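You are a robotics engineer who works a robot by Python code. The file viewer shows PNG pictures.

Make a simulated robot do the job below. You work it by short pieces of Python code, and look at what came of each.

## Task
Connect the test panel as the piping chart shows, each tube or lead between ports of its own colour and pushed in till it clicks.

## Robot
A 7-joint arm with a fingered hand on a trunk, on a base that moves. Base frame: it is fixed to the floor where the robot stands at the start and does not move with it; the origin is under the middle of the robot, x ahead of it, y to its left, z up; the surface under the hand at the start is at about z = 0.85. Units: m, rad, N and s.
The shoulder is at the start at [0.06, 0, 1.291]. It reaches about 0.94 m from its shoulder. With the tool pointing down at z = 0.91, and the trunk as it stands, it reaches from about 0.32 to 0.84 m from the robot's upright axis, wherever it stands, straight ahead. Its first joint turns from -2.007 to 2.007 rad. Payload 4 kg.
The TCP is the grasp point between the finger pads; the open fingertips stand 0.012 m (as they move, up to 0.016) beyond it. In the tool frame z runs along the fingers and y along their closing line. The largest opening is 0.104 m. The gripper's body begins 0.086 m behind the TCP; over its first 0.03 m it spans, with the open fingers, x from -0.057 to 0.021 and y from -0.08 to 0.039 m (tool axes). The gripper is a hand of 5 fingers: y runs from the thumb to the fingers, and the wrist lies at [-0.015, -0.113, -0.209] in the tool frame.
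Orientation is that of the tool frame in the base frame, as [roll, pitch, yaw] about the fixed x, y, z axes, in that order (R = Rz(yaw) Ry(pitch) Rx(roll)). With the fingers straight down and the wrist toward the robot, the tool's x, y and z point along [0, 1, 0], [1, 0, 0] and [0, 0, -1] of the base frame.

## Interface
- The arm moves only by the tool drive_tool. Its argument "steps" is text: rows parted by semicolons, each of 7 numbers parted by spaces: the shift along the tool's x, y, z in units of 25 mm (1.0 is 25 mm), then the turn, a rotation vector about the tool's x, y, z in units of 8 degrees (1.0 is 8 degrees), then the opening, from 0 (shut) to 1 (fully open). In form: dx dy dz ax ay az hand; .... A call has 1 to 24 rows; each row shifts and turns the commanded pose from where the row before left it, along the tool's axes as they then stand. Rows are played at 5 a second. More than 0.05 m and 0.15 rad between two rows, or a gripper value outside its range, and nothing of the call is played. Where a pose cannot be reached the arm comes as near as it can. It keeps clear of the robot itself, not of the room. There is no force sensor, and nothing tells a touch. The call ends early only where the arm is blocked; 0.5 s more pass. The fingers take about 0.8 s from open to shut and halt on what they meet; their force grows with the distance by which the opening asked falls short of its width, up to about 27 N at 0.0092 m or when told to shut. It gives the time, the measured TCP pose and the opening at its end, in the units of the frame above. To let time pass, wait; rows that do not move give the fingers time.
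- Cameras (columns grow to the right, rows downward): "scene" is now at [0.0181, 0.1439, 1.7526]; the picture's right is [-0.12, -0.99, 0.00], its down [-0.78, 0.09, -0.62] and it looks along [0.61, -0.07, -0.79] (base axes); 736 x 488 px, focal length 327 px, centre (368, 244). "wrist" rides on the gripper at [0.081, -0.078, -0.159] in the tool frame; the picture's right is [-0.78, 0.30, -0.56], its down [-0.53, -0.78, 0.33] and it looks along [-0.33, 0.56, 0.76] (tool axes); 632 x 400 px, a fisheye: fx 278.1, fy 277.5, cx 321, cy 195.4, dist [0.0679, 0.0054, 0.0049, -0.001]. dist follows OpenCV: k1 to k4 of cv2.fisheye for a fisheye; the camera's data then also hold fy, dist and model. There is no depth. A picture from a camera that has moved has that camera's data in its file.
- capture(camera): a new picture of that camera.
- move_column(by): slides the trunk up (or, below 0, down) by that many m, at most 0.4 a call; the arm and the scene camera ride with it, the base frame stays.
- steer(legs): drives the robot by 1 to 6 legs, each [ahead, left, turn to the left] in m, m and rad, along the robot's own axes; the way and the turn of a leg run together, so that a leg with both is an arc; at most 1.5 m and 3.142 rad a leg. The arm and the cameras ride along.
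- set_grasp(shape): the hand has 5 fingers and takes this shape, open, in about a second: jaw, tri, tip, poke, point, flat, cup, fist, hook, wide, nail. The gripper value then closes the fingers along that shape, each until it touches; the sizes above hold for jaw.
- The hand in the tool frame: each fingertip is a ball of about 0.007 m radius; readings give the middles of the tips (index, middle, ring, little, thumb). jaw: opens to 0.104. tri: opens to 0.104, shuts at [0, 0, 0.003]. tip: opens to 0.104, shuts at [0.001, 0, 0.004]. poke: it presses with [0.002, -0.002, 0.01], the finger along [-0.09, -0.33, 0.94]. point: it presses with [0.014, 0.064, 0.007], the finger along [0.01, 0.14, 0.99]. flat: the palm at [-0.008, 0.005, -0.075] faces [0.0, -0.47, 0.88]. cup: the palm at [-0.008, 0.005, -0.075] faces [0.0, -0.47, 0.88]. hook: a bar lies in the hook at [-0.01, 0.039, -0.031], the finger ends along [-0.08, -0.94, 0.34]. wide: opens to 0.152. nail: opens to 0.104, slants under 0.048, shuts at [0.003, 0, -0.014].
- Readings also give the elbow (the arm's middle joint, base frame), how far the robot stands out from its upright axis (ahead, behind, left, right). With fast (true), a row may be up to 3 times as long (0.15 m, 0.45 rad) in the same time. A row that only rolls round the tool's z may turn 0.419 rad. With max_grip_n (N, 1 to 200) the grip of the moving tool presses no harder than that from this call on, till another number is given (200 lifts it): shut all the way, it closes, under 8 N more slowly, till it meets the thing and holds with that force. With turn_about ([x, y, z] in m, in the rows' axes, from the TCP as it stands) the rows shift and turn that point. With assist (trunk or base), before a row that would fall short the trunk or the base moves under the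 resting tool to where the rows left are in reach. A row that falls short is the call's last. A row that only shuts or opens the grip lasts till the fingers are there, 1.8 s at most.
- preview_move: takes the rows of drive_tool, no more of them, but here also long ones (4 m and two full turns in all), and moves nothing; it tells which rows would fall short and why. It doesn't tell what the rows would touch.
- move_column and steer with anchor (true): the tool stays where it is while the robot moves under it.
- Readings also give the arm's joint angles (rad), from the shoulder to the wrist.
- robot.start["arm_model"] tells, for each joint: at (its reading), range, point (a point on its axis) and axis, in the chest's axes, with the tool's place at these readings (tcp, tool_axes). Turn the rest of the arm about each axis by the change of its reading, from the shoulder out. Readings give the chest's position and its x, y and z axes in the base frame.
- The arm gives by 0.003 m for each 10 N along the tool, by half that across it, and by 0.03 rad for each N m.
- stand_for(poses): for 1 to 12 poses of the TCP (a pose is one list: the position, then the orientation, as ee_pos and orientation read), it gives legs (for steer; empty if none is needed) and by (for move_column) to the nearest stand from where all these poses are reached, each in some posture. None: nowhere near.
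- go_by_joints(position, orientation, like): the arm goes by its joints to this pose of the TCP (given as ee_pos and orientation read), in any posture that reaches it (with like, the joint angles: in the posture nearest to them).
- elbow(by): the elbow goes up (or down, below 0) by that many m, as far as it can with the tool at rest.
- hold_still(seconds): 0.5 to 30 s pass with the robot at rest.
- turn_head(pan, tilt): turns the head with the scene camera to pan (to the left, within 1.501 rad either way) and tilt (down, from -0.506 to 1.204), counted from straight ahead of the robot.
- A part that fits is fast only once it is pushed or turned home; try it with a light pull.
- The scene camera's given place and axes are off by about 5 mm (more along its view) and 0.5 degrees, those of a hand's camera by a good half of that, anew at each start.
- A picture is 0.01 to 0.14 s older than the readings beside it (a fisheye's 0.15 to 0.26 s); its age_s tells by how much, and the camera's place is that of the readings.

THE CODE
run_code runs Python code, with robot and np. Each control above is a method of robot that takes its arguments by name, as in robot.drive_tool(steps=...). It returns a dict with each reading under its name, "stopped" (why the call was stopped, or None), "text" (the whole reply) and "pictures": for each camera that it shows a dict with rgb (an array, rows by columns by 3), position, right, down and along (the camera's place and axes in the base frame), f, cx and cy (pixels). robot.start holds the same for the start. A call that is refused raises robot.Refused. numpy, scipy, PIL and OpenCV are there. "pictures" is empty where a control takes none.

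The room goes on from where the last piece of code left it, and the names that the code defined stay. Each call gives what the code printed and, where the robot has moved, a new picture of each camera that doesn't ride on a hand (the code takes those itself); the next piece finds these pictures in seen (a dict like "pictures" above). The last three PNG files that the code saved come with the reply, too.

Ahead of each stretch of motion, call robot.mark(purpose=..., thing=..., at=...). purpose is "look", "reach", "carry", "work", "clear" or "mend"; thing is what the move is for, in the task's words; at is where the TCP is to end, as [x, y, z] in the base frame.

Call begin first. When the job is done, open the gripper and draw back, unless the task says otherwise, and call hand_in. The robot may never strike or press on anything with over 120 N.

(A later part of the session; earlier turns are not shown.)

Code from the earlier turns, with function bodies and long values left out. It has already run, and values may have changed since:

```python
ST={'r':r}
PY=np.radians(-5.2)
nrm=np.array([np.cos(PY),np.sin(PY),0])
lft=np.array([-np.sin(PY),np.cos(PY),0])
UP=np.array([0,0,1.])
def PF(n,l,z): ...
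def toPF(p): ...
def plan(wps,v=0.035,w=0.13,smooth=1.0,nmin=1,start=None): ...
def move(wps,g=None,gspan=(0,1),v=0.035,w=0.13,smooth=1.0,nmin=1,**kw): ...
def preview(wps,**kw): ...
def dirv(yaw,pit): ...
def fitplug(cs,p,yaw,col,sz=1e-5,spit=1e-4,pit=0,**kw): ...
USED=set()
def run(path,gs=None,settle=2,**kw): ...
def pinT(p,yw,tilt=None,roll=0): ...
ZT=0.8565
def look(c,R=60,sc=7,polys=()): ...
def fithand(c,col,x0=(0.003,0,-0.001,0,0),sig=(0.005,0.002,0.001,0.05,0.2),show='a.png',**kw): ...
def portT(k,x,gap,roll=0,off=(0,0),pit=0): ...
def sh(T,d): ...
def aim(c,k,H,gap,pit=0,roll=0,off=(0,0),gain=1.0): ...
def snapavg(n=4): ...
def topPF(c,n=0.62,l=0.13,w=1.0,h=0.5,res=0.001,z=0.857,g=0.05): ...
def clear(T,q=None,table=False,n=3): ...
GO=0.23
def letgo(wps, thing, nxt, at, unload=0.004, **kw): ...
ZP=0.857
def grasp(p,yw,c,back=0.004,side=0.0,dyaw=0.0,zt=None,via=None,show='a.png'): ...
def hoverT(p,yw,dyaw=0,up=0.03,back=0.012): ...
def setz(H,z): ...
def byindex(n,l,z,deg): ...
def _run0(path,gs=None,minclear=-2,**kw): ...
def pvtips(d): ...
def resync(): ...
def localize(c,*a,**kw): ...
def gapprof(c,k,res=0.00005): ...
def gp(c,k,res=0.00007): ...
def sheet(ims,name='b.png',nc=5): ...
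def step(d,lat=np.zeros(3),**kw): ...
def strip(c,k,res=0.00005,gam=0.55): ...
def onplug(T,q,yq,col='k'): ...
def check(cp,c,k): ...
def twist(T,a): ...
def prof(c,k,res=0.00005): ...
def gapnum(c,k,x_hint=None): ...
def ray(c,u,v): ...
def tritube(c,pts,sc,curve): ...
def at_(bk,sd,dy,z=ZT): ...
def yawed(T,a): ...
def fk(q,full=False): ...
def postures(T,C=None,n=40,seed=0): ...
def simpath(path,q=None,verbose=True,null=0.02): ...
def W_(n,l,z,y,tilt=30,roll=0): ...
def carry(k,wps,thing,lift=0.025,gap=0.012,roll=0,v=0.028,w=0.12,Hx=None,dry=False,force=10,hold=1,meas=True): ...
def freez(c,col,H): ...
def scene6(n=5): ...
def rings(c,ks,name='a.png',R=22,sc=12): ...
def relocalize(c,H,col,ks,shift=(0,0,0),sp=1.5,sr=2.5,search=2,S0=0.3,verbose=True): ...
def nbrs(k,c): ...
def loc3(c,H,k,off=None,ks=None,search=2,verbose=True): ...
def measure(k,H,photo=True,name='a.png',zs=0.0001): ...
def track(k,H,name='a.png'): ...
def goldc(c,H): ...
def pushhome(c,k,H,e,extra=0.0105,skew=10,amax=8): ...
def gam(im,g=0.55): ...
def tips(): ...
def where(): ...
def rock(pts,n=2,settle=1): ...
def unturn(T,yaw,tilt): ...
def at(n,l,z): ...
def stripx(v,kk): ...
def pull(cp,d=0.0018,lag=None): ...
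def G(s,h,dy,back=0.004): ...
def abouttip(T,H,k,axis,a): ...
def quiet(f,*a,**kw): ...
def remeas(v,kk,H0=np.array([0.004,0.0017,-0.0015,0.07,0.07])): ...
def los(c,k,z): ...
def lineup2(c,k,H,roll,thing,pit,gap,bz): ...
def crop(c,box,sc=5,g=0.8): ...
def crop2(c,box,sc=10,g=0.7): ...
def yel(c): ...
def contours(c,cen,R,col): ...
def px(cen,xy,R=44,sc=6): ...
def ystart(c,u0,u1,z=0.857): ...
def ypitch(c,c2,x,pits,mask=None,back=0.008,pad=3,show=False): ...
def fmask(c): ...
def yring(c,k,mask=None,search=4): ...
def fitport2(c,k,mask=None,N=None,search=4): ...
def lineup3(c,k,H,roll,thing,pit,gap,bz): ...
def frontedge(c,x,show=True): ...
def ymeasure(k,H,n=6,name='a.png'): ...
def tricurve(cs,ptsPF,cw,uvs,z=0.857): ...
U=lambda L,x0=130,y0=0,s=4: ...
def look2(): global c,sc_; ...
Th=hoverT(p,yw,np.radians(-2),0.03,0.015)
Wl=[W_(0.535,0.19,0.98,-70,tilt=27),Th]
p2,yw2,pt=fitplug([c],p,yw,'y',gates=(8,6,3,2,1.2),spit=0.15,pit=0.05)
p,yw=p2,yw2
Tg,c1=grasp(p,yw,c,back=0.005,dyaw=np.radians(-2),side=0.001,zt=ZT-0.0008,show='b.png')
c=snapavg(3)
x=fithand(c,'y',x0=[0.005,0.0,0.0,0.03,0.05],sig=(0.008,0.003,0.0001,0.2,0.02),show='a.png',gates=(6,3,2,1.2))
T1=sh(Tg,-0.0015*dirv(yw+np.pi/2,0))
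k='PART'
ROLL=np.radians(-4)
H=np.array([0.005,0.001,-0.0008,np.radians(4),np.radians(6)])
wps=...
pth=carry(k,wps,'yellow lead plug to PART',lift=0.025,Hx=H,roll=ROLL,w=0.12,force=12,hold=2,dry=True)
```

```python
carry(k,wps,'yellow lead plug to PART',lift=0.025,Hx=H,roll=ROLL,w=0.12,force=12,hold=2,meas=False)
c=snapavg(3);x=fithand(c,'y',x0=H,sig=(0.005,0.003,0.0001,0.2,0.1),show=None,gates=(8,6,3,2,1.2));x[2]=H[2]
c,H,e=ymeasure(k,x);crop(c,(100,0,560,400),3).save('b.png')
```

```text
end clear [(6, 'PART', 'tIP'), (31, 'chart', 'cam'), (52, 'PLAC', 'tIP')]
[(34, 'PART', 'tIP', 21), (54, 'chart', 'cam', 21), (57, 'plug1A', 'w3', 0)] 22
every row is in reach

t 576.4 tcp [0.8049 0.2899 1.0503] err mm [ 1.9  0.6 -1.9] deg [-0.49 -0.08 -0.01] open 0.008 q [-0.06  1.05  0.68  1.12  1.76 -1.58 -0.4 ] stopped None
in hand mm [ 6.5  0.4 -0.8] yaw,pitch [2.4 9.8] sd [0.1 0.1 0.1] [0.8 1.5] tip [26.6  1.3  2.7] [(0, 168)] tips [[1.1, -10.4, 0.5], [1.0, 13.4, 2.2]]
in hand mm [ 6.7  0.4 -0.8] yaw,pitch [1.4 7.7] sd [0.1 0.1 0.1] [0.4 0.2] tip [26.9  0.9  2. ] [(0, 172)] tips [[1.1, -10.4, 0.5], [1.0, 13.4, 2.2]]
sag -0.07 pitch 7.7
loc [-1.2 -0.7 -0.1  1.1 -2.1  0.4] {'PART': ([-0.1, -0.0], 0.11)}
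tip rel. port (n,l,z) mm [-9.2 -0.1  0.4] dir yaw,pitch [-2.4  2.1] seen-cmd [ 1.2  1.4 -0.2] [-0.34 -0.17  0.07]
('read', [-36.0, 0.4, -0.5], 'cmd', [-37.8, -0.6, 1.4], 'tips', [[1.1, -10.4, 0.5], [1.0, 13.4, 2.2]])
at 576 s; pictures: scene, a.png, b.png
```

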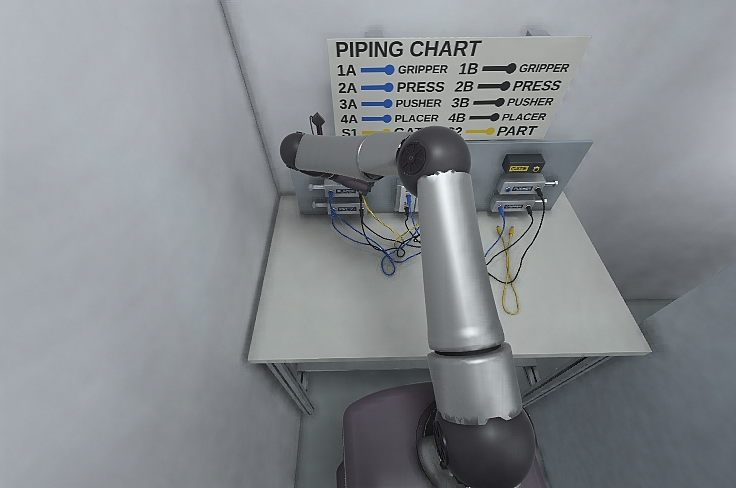

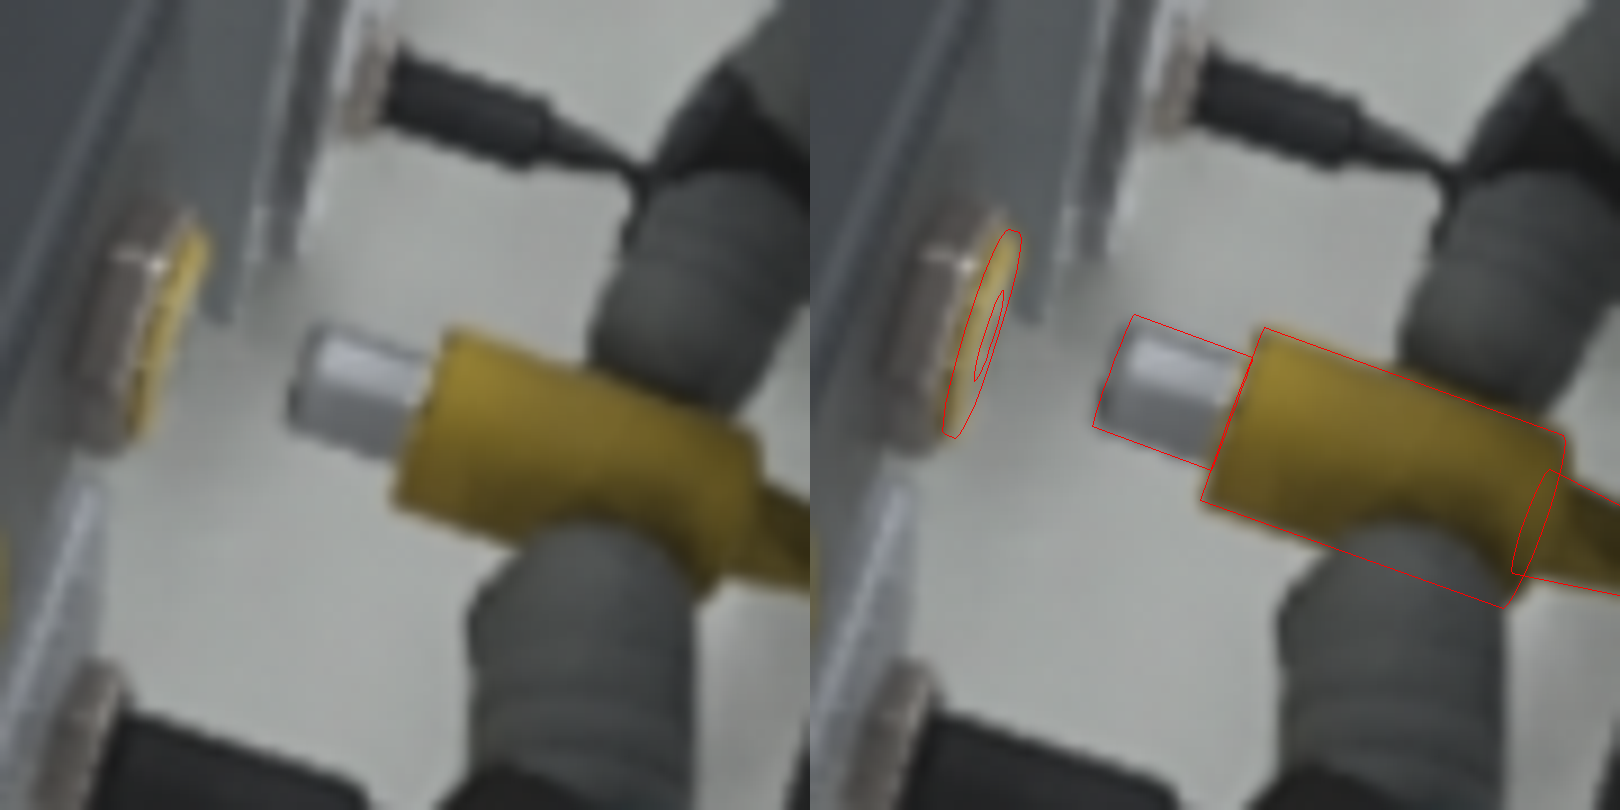

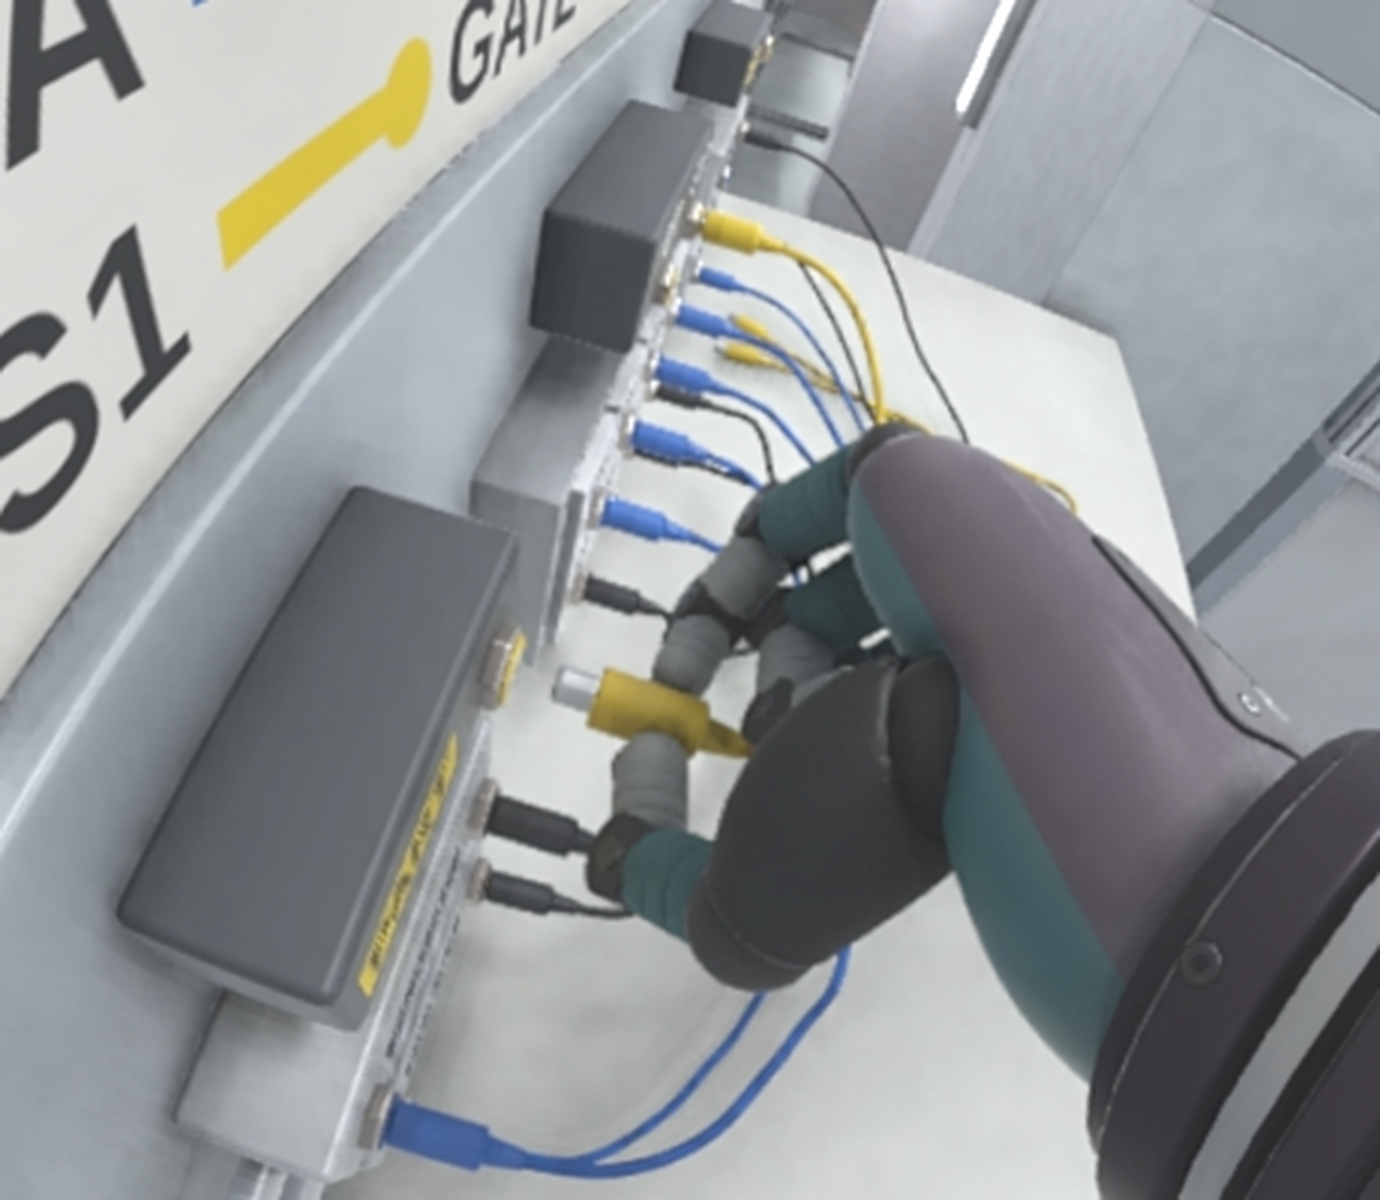

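```python
def lineup4(c,k,H,roll,thing,pit,gap,bz):
    b=los(c,k,bz);T1=aim(c,k,H,gap,roll=roll,pit=pit,off=b[1:]);T1=sh(T1,-(ST['seenoff'][0]+0.0012)*nrm);print('bias',np.round(b*1e3,1),'clear',clear(portT(k,H,-0.012,roll=roll,pit=pit)))
    robot.mark(purpose='work',thing=thing,at=sh(T1,0.012*nrm)[:3,3].tolist())
    move([T1],v=0.005,w=0.04)
    c,H,e=ymeasure(k,H);print('less bias',np.round((e-b)*1e3,1));return c,H,e,b
c,H,e,b=lineup4(c,k,H,ROLL,'yellow lead plug into PART',np.radians(1.5),0.0008,0.0009)
```

```text
bias [0.  0.5 0.9] clear [(13, 'PART', 'tIP'), (38, 'chart', 'cam'), (54, 'PLAC', 'tIP')]
t 577.3 tcp [0.8111 0.2883 1.0526] err mm [ 1.   0.  -0.2] deg [-0.38  0.12 -0.26] open 0.008 q [-0.05  1.05  0.68  1.12  1.76 -1.55 -0.45] stopped None
in hand mm [ 6.6  0.4 -0.8] yaw,pitch [1.7 8.2] sd [0.1 0.1 0.1] [0.4 0.2] tip [26.8  1.   2.1] [(0, 172)] tips [[1.1, -10.4, 0.5], [1.0, 13.4, 2.2]]
sag 0.03 pitch 8.2
loc [ 0.6  0.   0.1  0.   1.  -0.1] {'PART': ([0.0, -0.0], 0.13)}
tip rel. port (n,l,z) mm [-3.2 -0.5  0.9] dir yaw,pitch [0.2 1.9] seen-cmd [ 0.   0.4 -0.2] [-0.27  0.12 -0.17]
('read', [-29.6, -0.9, 1.8], 'cmd', [-30.7, -1.2, 2.0], 'tips', [[1.1, -10.4, 0.5], [1.0, 13.4, 2.2]])
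less bias [-3.2 -1.   0. ]
at 577 s; pictures: scene, a.png, b.png
```

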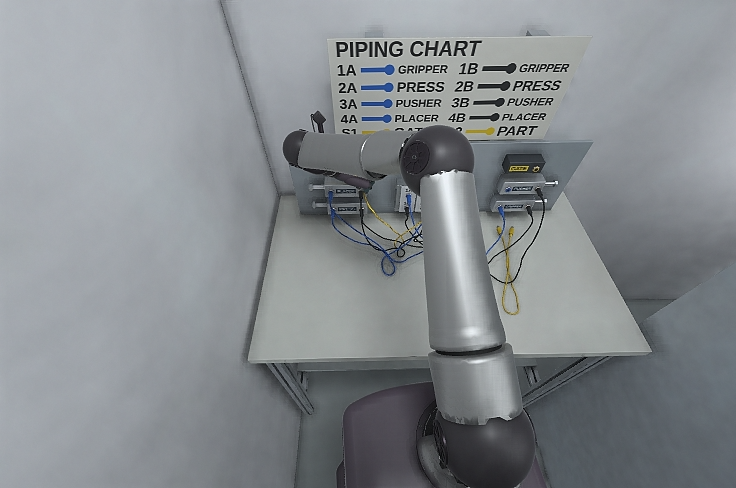

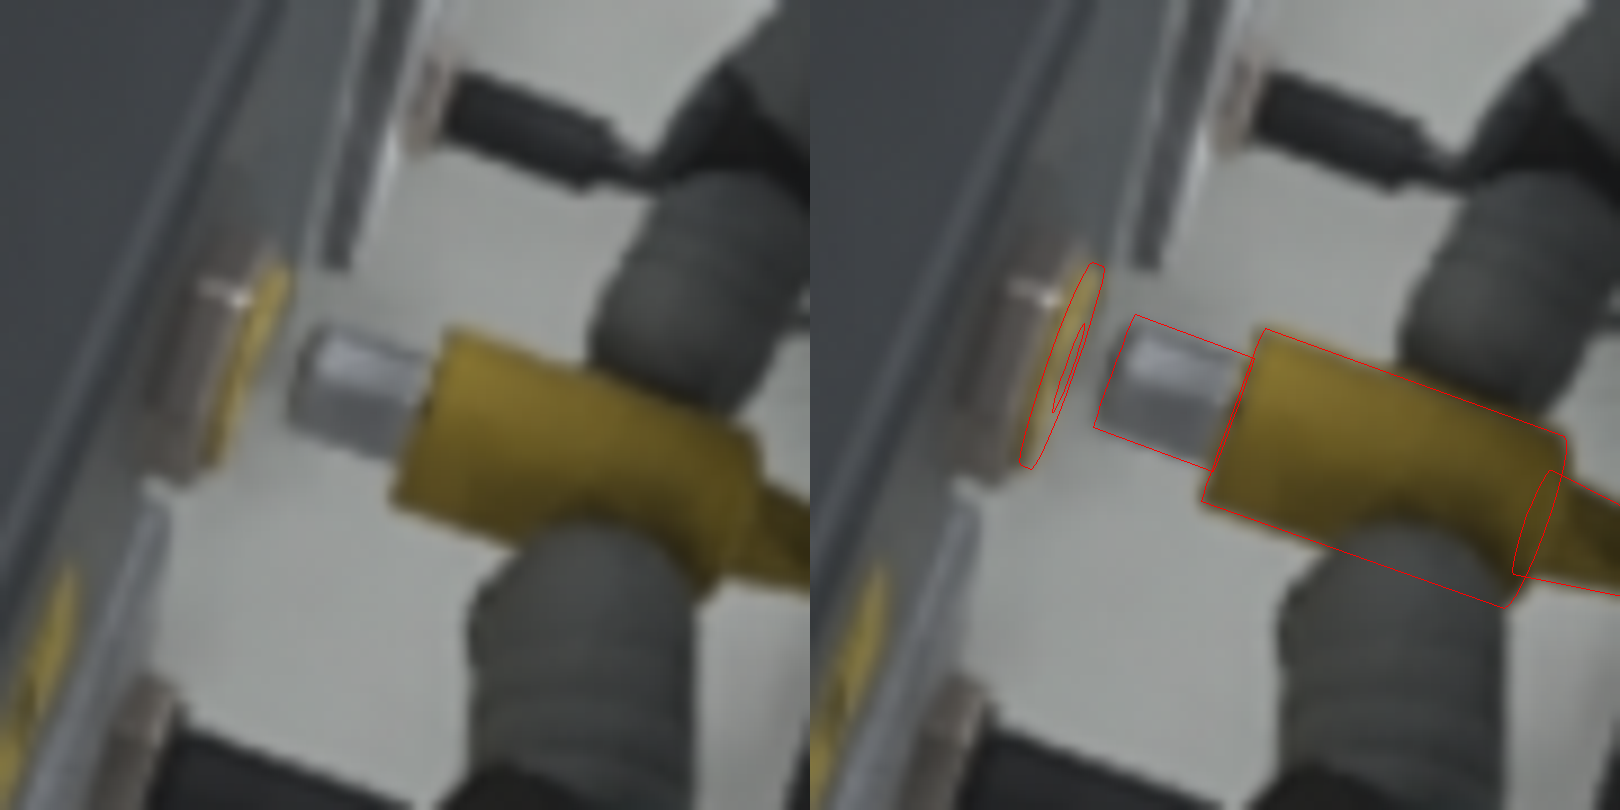

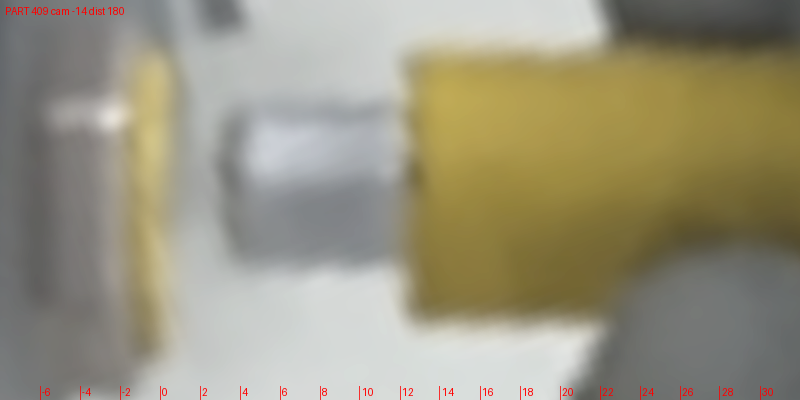

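```python
Ta=sh(ST['cmd'],0.0011*lft+0.0010*nrm-0.0001*UP)
run([Ta]+plan([sh(Ta,0.0052*nrm)],v=0.002,start=Ta),minclear=-9)
c,H2,e=ymeasure(k,H)
```

```text
t 579.4 tcp [0.8146 0.2905 1.0514] err mm [-1.8  1.7 -1.3] deg [-0.45  0.01 -0.29] open 0.0083 q [-0.06  1.06  0.68  1.09  1.75 -1.55 -0.46] stopped None
in hand mm [ 5.7 -0.1 -0.8] yaw,pitch [1.7 7.1] sd [0.1 0.1 0.1] [0.4 0.2] tip [26.   0.5  1.7] [(0, 166)] tips [[0.2, -10.2, 0.6], [0.1, 12.7, 2.7]]
sag -0.08 pitch 7.1
loc [-0.   0.2 -0.  -0.3 -0.1 -0. ] {'PART': ([-0.0, 0.0], 0.11)}
tip rel. port (n,l,z) mm [1.3 0.7 0.3] dir yaw,pitch [0.1 0.9] seen-cmd [-0.7  1.  -0.5] [-0.26  0.02 -0.14]
('read', [-26.4, 1.6, 0.6], 'cmd', [-24.5, -0.1, 1.9], 'tips', [[0.2, -10.2, 0.6], [0.1, 12.7, 2.7]])
at 579 s; pictures: scene, a.png, b.png
```

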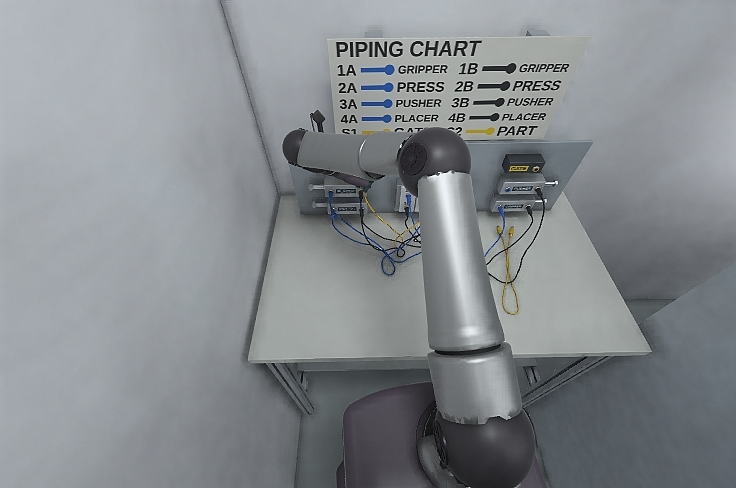

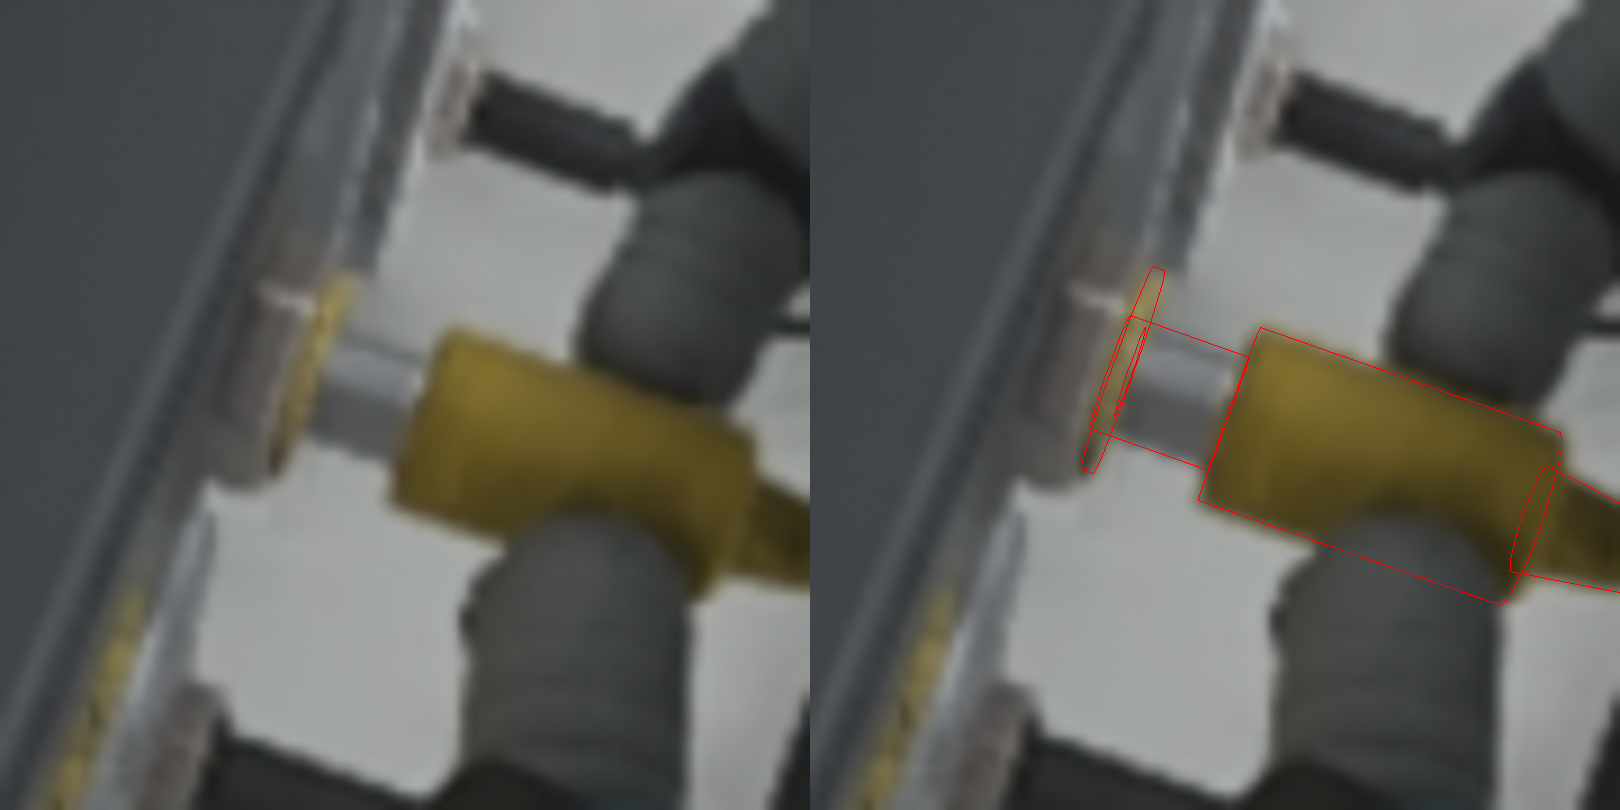

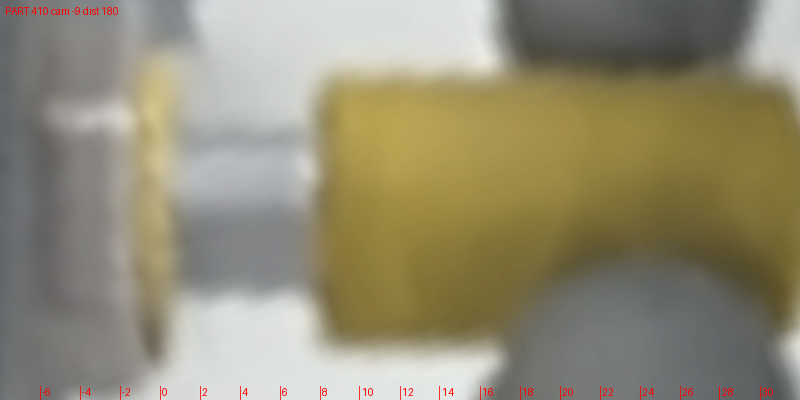

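```python
e2=e.copy();e2[2]+=0.0008
cp=pushhome(c,k,H2,e2,extra=0.009,skew=10,amax=6.5);print(where())
loc3(cp,H2,k,off=(-0.008,0.002,0));strip(cp,k,gam=0.8).save('b.png');crop(cp,(220,130,420,330),5).save('a.png')
```

```text
pinch off [-2.   0.3 -0.6] push 0.01667608741899999 turn -6.5 off 0.0012061036503203699
real clear [(11, 'PART', 'tIP'), (29, 'chart', 'cam'), (55, 'PLAC', 'tIP')]
t 582.1 tcp [0.8266 0.2898 1.0519] err mm [-6.2  2.5 -1.3] deg [-0.13 -0.01 -0.01] open 0.0066 q [-0.1   1.14  0.66  0.92  1.78 -1.63 -0.47] stopped None
push lag 6.4
('read', [-14.2, 2.2, 1.1], 'cmd', [-7.8, 0.2, 2.5], 'tips', [[2.1, -10.5, 0.6], [-3.9, 11.7, 0.6]])
loc [0. 0. 0. 0. 0. 0.] {}
at 582 s; pictures: scene, b.png, a.png
```

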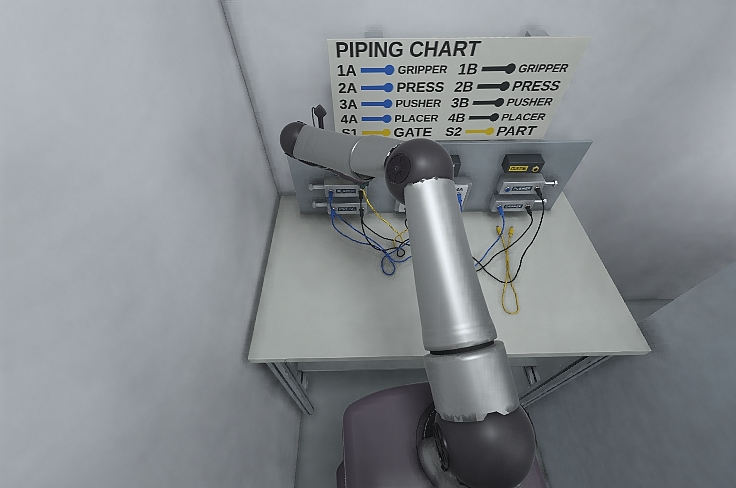

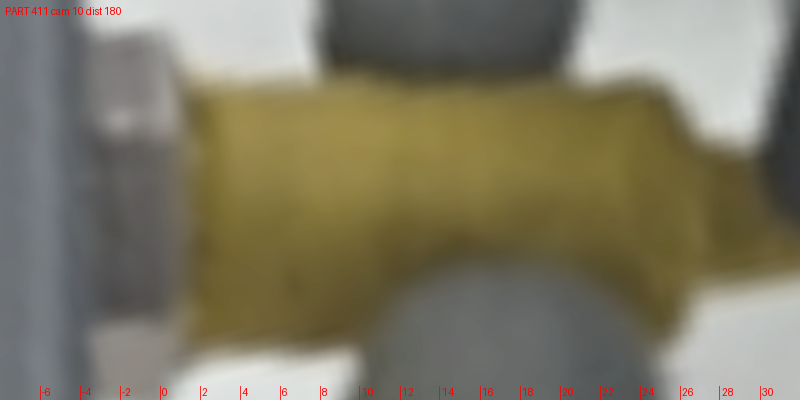

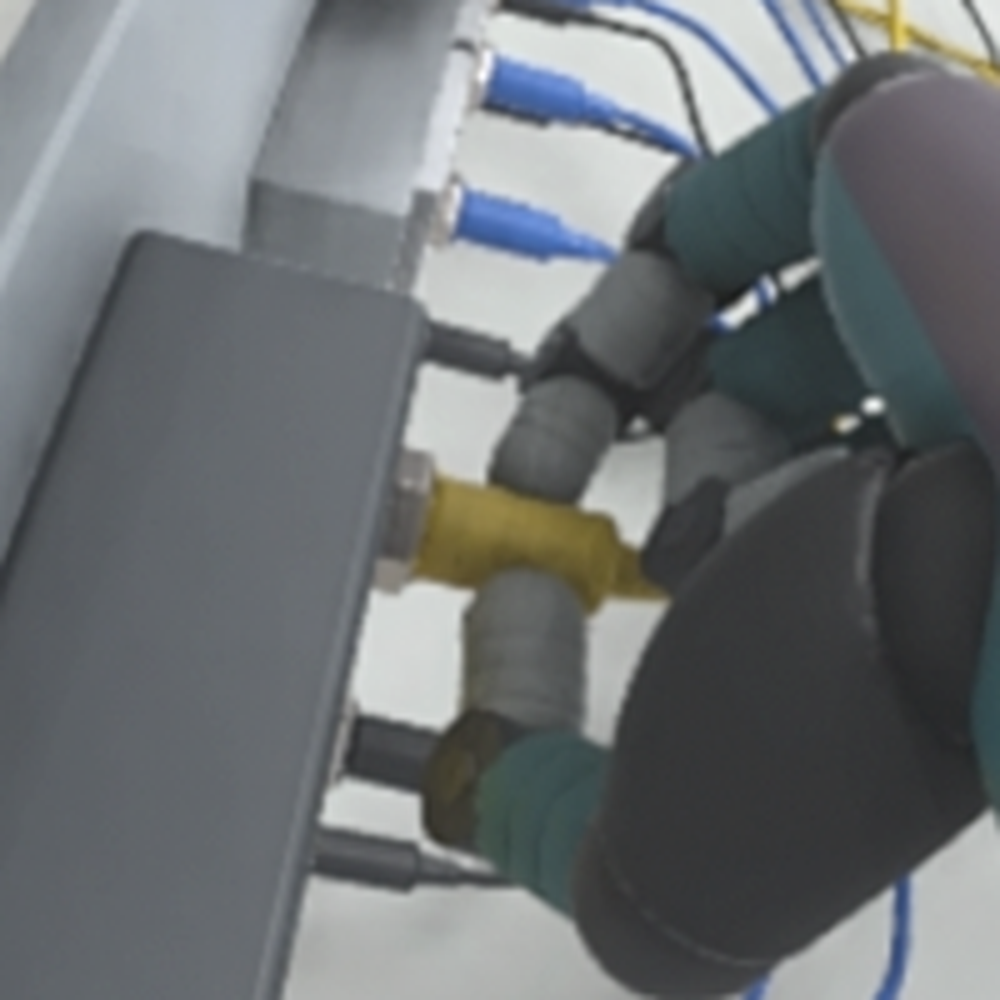

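```python
c=pull(cp,d=0.002,lag=0.007);print(where(),np.round(ST['seenoff']*1e3,1))
sc_=scene6();topPF(sc_,n=0.63,l=0.12,w=0.8,h=0.54,res=0.00056).save('a.png')
```

```text
t 583.6 tcp [0.8232 0.289  1.0526] err mm [ 0.8  1.4 -0.6] deg [-0.17  0.06  0.2 ] open 0.0063 q [-0.09  1.12  0.67  0.96  1.78 -1.63 -0.45] stopped None
pull lag -0.5
('read', [-17.5, 1.1, 1.8], 'cmd', [-18.2, -0.3, 2.5], 'tips', [[1.6, -9.7, 1.0], [-1.3, 12.4, 1.1]]) [-1.7 -0.9  1.1]
at 584 s; pictures: scene, b.png, a.png
```

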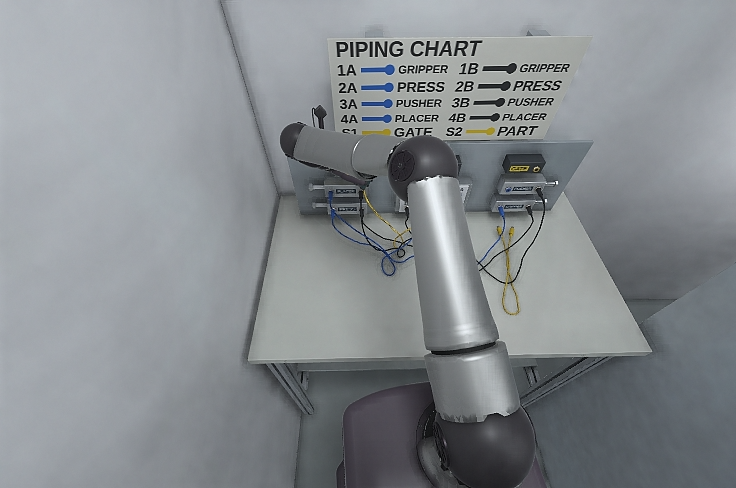

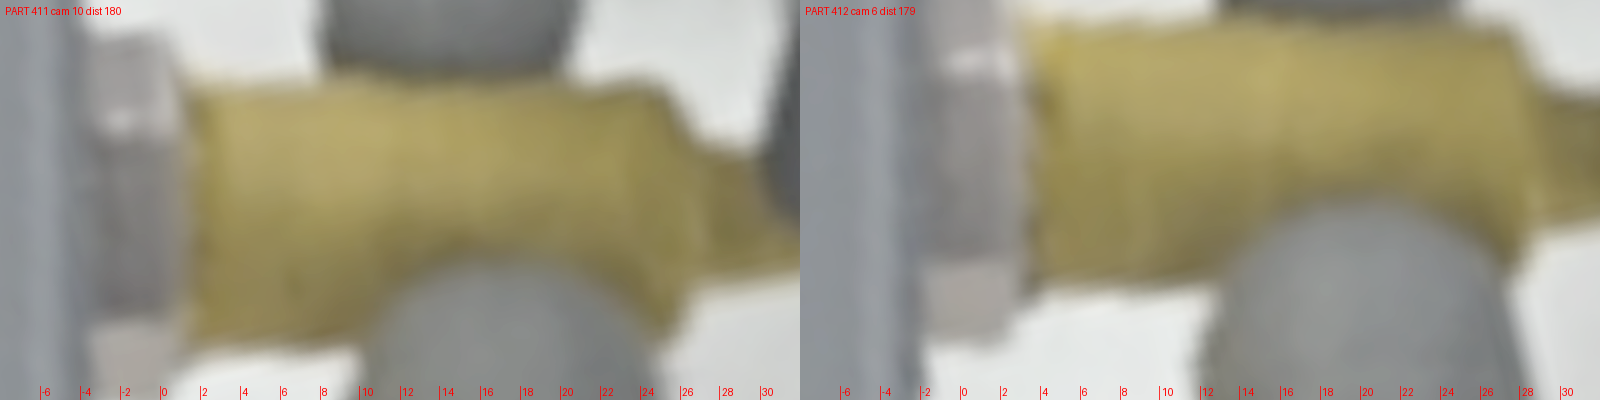

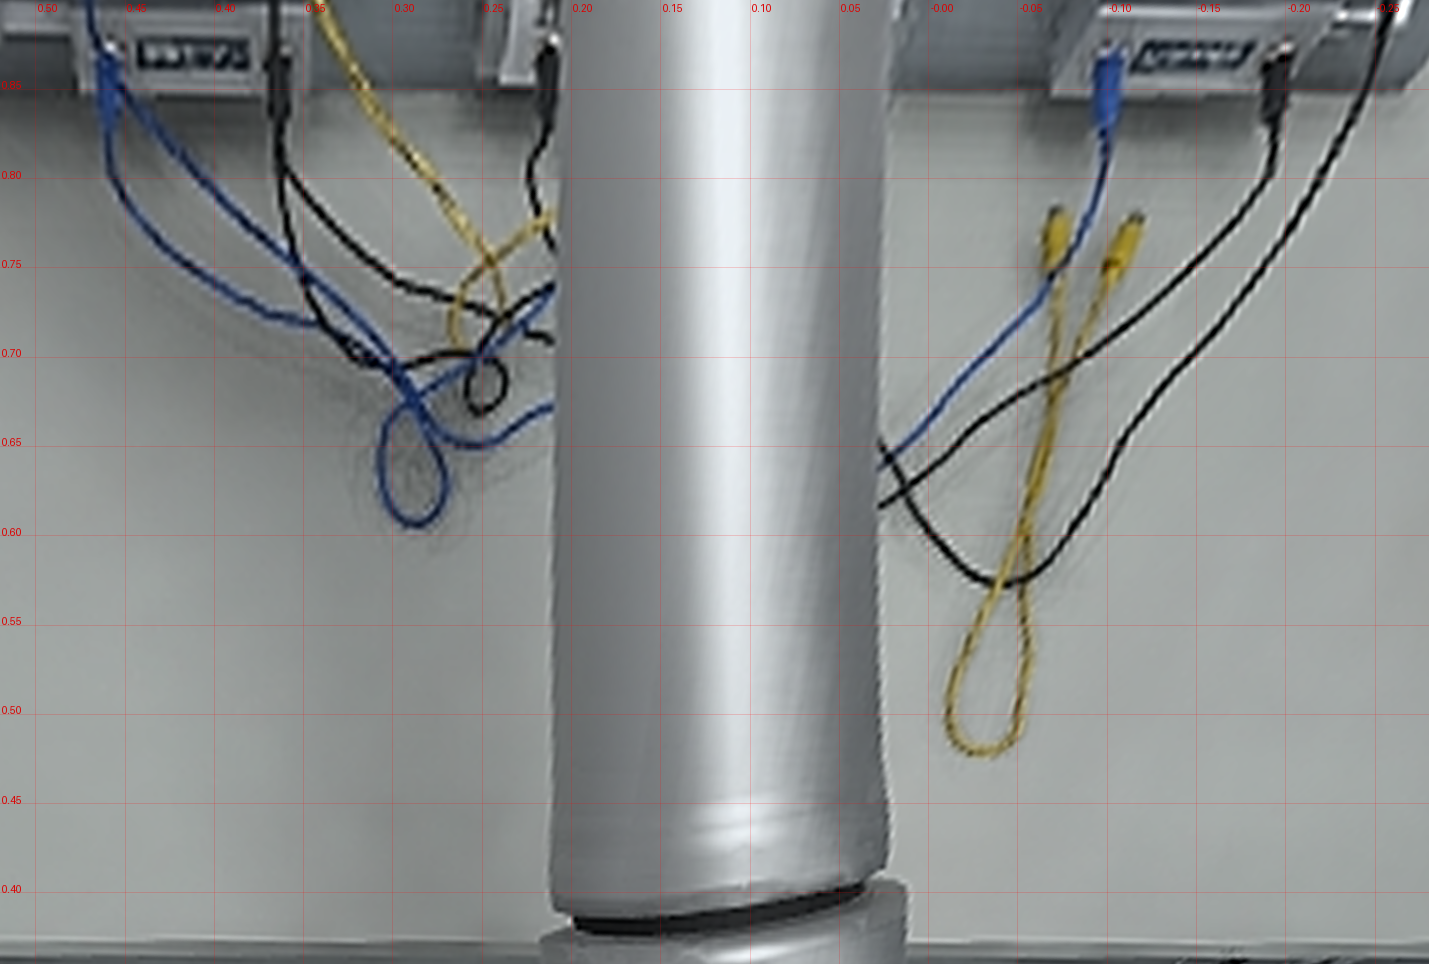

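```python
USED.add('PART')
p=PF(0.396,0.139,ZP)
T0_=sh(ST['cmd'],0.002*nrm);Tb=sh(T0_,-0.04*nrm+0.02*UP)
for sgn,yd in ((1,195),(-1,-165)):
    yw=PY+np.radians(yd);Th=hoverT(p,yw,np.radians(-3),0.03,0.015)
    W=[W_(0.64,0.30,1.04,yd*0.2),W_(0.53,0.22,0.98,yd*0.55),W_(0.45,0.16,0.92,yd*0.85),Th]
    print(yd,preview([Tb]+W,w=0.14).split('fingertips')[0][:700]);qs=simpath(plan([Tb]+W,w=0.14)[::3])
postures(pinT(p,PY+np.radians(192)))
```

```text
195 every row is in reach

[0.777 0.359 1.074] [-0.1   1.06  0.63  1.04  1.84 -1.61 -0.42] dq 0.08 err 0.0000 [(19, 'plugPART', 'iDIP')]
[0.713 0.338 1.071] [ 0.03  0.78  0.62  1.59  1.79 -1.27 -0.33] dq 0.55 err 0.0000 [(63, 'plugPART', 'tIP')]
[0.657 0.309 1.047] [ 0.16  0.56  0.53  2.04  1.43 -0.79 -0.2 ] dq 0.49 err 0.0000 [(119, 'plugPART', 'iDIP')]
[0.614 0.28  1.026] [ 0.38  0.5   0.46  2.27  0.57 -0.48  0.19] dq 0.87 err 0.0000 [(136, 'plug1A', 'iPIP')]
[0.575 0.252 1.005] [ 0.92  0.65  0.73  2.3  -0.32 -0.33  0.35] dq 0.89 err 0.0000 [(152, 'plug1A', 'iPIP')]
[0.538 0.225 0.984] [ 1.43  1.1   1.11  2.2  -0.84  0.16  0.13] dq 0.52 err 0.0000 [(180, 'plug1A', 'iPIP')]
[0.505 0.2   0.961] [ 1.52  1.35  1.19  2.04 -0.67  0.63 -0.49] dq 0.61 err 0.0000 [(202, 'plug2A', 'p2')]
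[0.472 0.176 0.936] [ 1.42  1.32  1.08  1.89 -0.49  0.92 -0.98] dq 0.49 err 0.0000 [(217, 'plug2A', 'p2')]
[0.44  0.155 0.91 ] [ 1.23  1.26  0.89  1.8  -0.41  1.11 -1.37] dq 0.39 err 0.0000 [(200, 'plugS2', 'w3')]
[0.414 0.144 0.887] [ 1.05  1.21  0.71  1.78 -0.4   1.16 -1.64] dq 0.28 err 0.0000 [(183, 'plugS2', 'w3')]
-165 every row is in reach

[0.778 0.359 1.074] [-0.1   1.06  0.63  1.04  1.84 -1.61 -0.42] dq 0.08 err 0.0000 [(19, 'plugPART', 'iDIP')]
[0.694 0.328 1.062] [-0.06  0.91  0.59  1.36  2.   -1.6  -0.05] dq 0.37 err 0.0000 [(63, 'plugPART', 'tIP')]
[0.624 0.289 1.031] [-0.04  0.88  0.52  1.52  2.2  -1.59  0.31] dq 0.36 err 0.0000 [(124, 'plugPART', 'tMCP')]
[0.58  0.257 1.007] [ 0.01  0.91  0.45  1.52  2.43 -1.6   0.54] dq 0.23 err 0.0000 [(126, 'plugPART', 'w3')]
[0.536 0.225 0.983] [ 0.11  0.93  0.4   1.56  2.63 -1.56  0.74] dq 0.21 err 0.0000 [(99, 'plugPART', 'w3')]
[0.498 0.196 0.955] [ 0.26  0.96  0.37  1.6   2.81 -1.46  0.91] dq 0.18 err 0.0000 [(117, 'plugPART', 'w3')]
[0.46  0.168 0.927] [ 0.54  1.03  0.48  1.67  2.85 -1.35  1.12] dq 0.29 err 0.0000 [(114, 'plugS2', 'w3')]
[0.428 0.15  0.899] [ 0.84  1.12  0.58  1.75  2.85 -1.21  1.33] dq 0.30 err 0.0000 [(150, 'plugS2', 'w3')]
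   [ 0.76  1.12  0.3   1.8  -0.03  1.03 -2.01] margin 0.86 elbow [0.41 0.02 1.34] [(198, 'plug4A', 'w3')]
   [ 0.04  1.2  -0.55  1.8  -2.33 -1.29  0.46] margin 0.53 elbow [0.49 0.23 1.32] [(198, 'plug4A', 'w3')]
   [ 0.95  1.2   0.53  1.8   2.85 -1.05  1.35] margin 0.01 elbow [ 0.38 -0.03  1.32] [(198, 'plug4A', 'w3')]
at 584 s; pictures: scene
```

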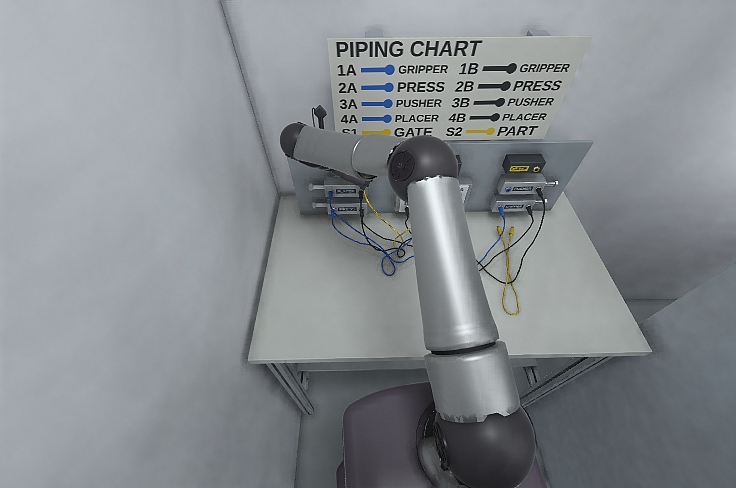

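```python
yd=-165;yw=PY+np.radians(yd);Th=hoverT(p,yw,np.radians(0),0.03,0.015)
W=[W_(0.64,0.31,1.06,yd*0.15),W_(0.52,0.22,0.99,yd*0.55),W_(0.445,0.16,0.92,yd*0.85),Th]
print(preview([Tb]+W+[pinT(np.r_[p[:2],ZT],yw-0.05)],w=0.14).split('fingertips')[0][:700])
letgo(W,'yellow lead at PART','blue tube plug for PUSHER',Th[:3,3],up=0.02,back=0.04,unload=0.002,w=0.14,v=0.038)
c=snapavg(3);p,yw,_=fitplug([c],p,yw,'b',gates=(8,6,3,2,1.2));print(toPF(p),np.degrees(yw-PY));look(c,90,6).save('b.png')
```

```text
every row is in reach

clear [(20, 'plugPART', 'iDIP', 0), (23, 'PART', 'tIP', 0), (30, 'plugPART', 'tIP', 1)] 24
t 585.0 tcp [0.8238 0.2884 1.0541] err mm [-0.6  0.9  0.9] deg [-0.17  0.06  0.08] open 0.0224 q [-0.09  1.12  0.67  0.96  1.78 -1.63 -0.46] stopped None
t 591.6 tcp [0.4193 0.1072 0.8736] err mm [-0.6 -0.3  0.2] deg [-0.26  0.15 -0.07] open 0.0242 q [ 1.13  1.32  0.86  1.78  2.55 -1.25  1.63] stopped None
plug [0.4057 0.1055 0.857 ] yaw -169.3 pitch 0.0 sd mm [0.12 0.06 0.01] deg [0.3 0. ] [(79, 164)]
[0.3952 0.1398 0.857 ] -164.36328945971496
at 592 s; pictures: scene, a.png, b.png
```

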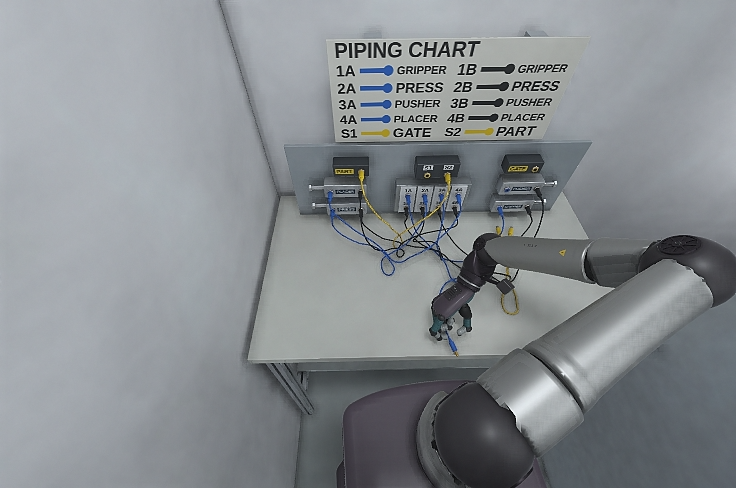

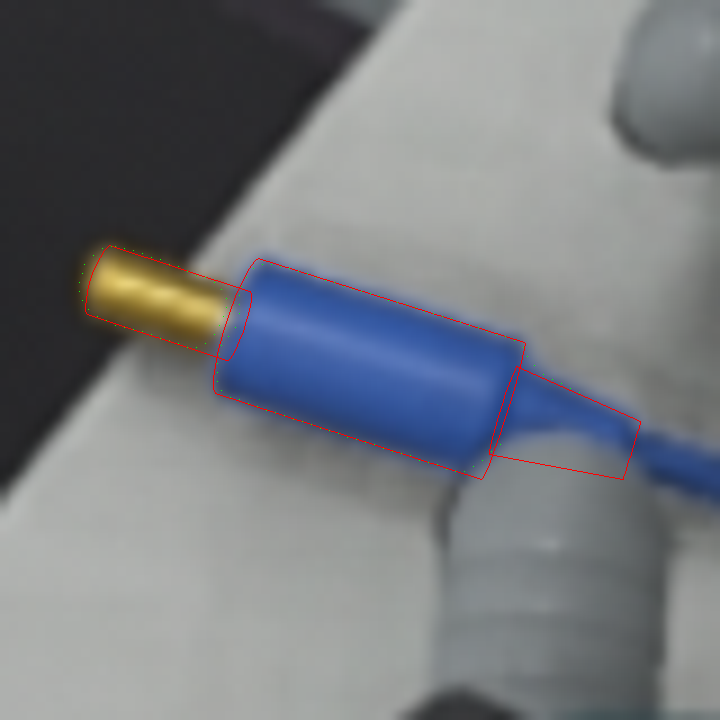

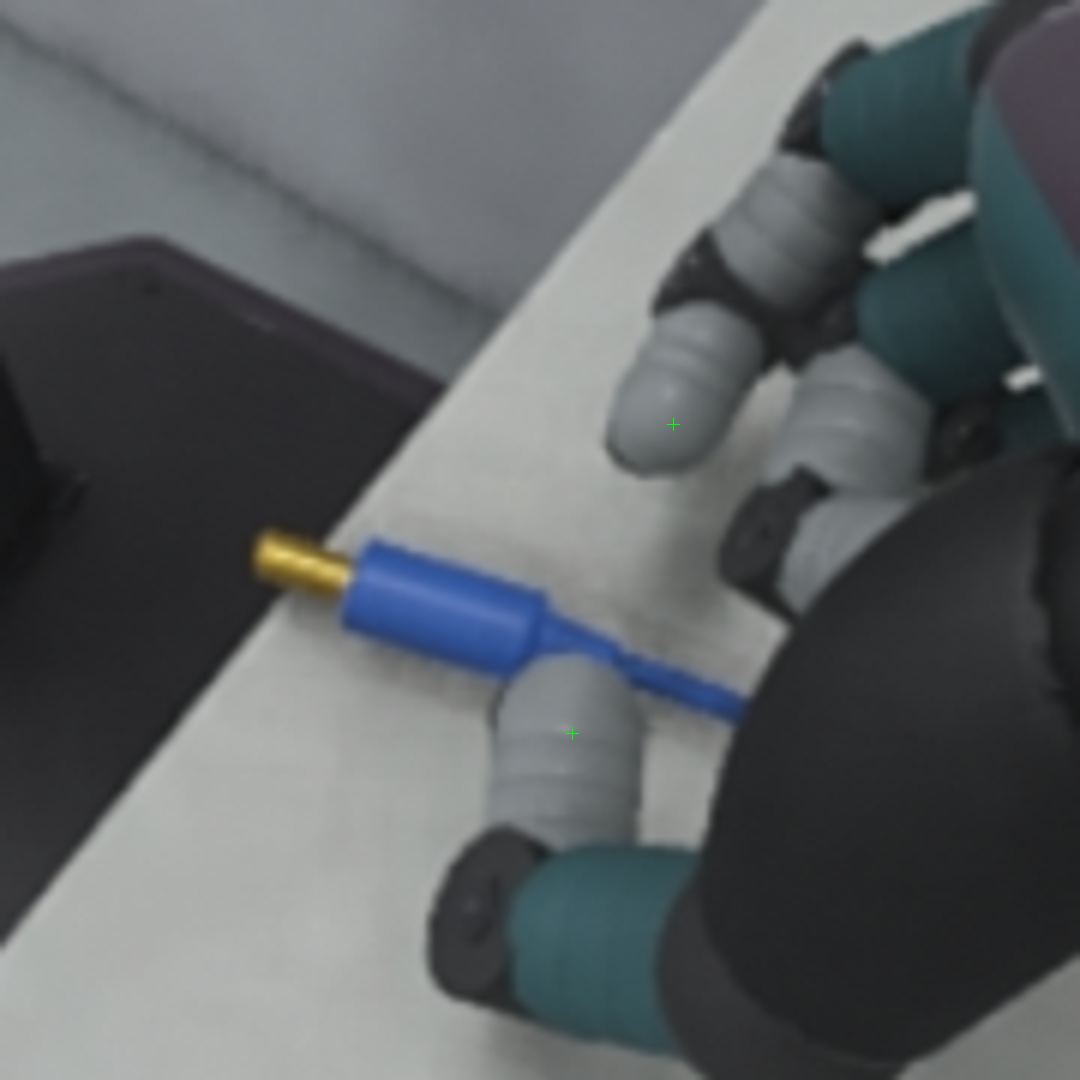

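```python
Tg,c1=grasp(p,yw,c,back=0.0045,dyaw=np.radians(-2),side=0.0005,zt=ZT-0.0012,show='b.png')
c=snapavg(3);x=fithand(c,'b',x0=[0.005,0.0,-0.001,0.03,0.0],sig=(0.008,0.003,0.0001,0.2,0.02),show=None,gates=(6,3,2,1.2));look(c,70,7).save('b.png')
```

```text
clear [(181, 'plugS2', 'w3', 0), (185, 'plug4A', 'w3', 0), (191, 'plug3A', 'w3', 0)]
t 592.9 tcp [0.4029 0.1055 0.8434] err mm [-0.9 -0.7  1.2] deg [-0.41 -0.15 -0.37] open 0.0246 q [ 1.15  1.36  0.81  1.79  2.51 -1.18  1.62] stopped None
pinch z 0.8565 [0.0024, 0.0195, -0.0144] [0.0037, -0.0192, -0.0143]
in hand mm [ 4.4  2.2 -1. ] yaw,pitch [1.9 0. ] sd [0.1 0.1 0.1] [0.5 1. ] tip [28.3  3.  -1. ] [(95, 209)] tips [[0.1, -20.0, 0.5], [1.3, 18.7, 1.1]]
at 593 s; pictures: scene, b.png
```

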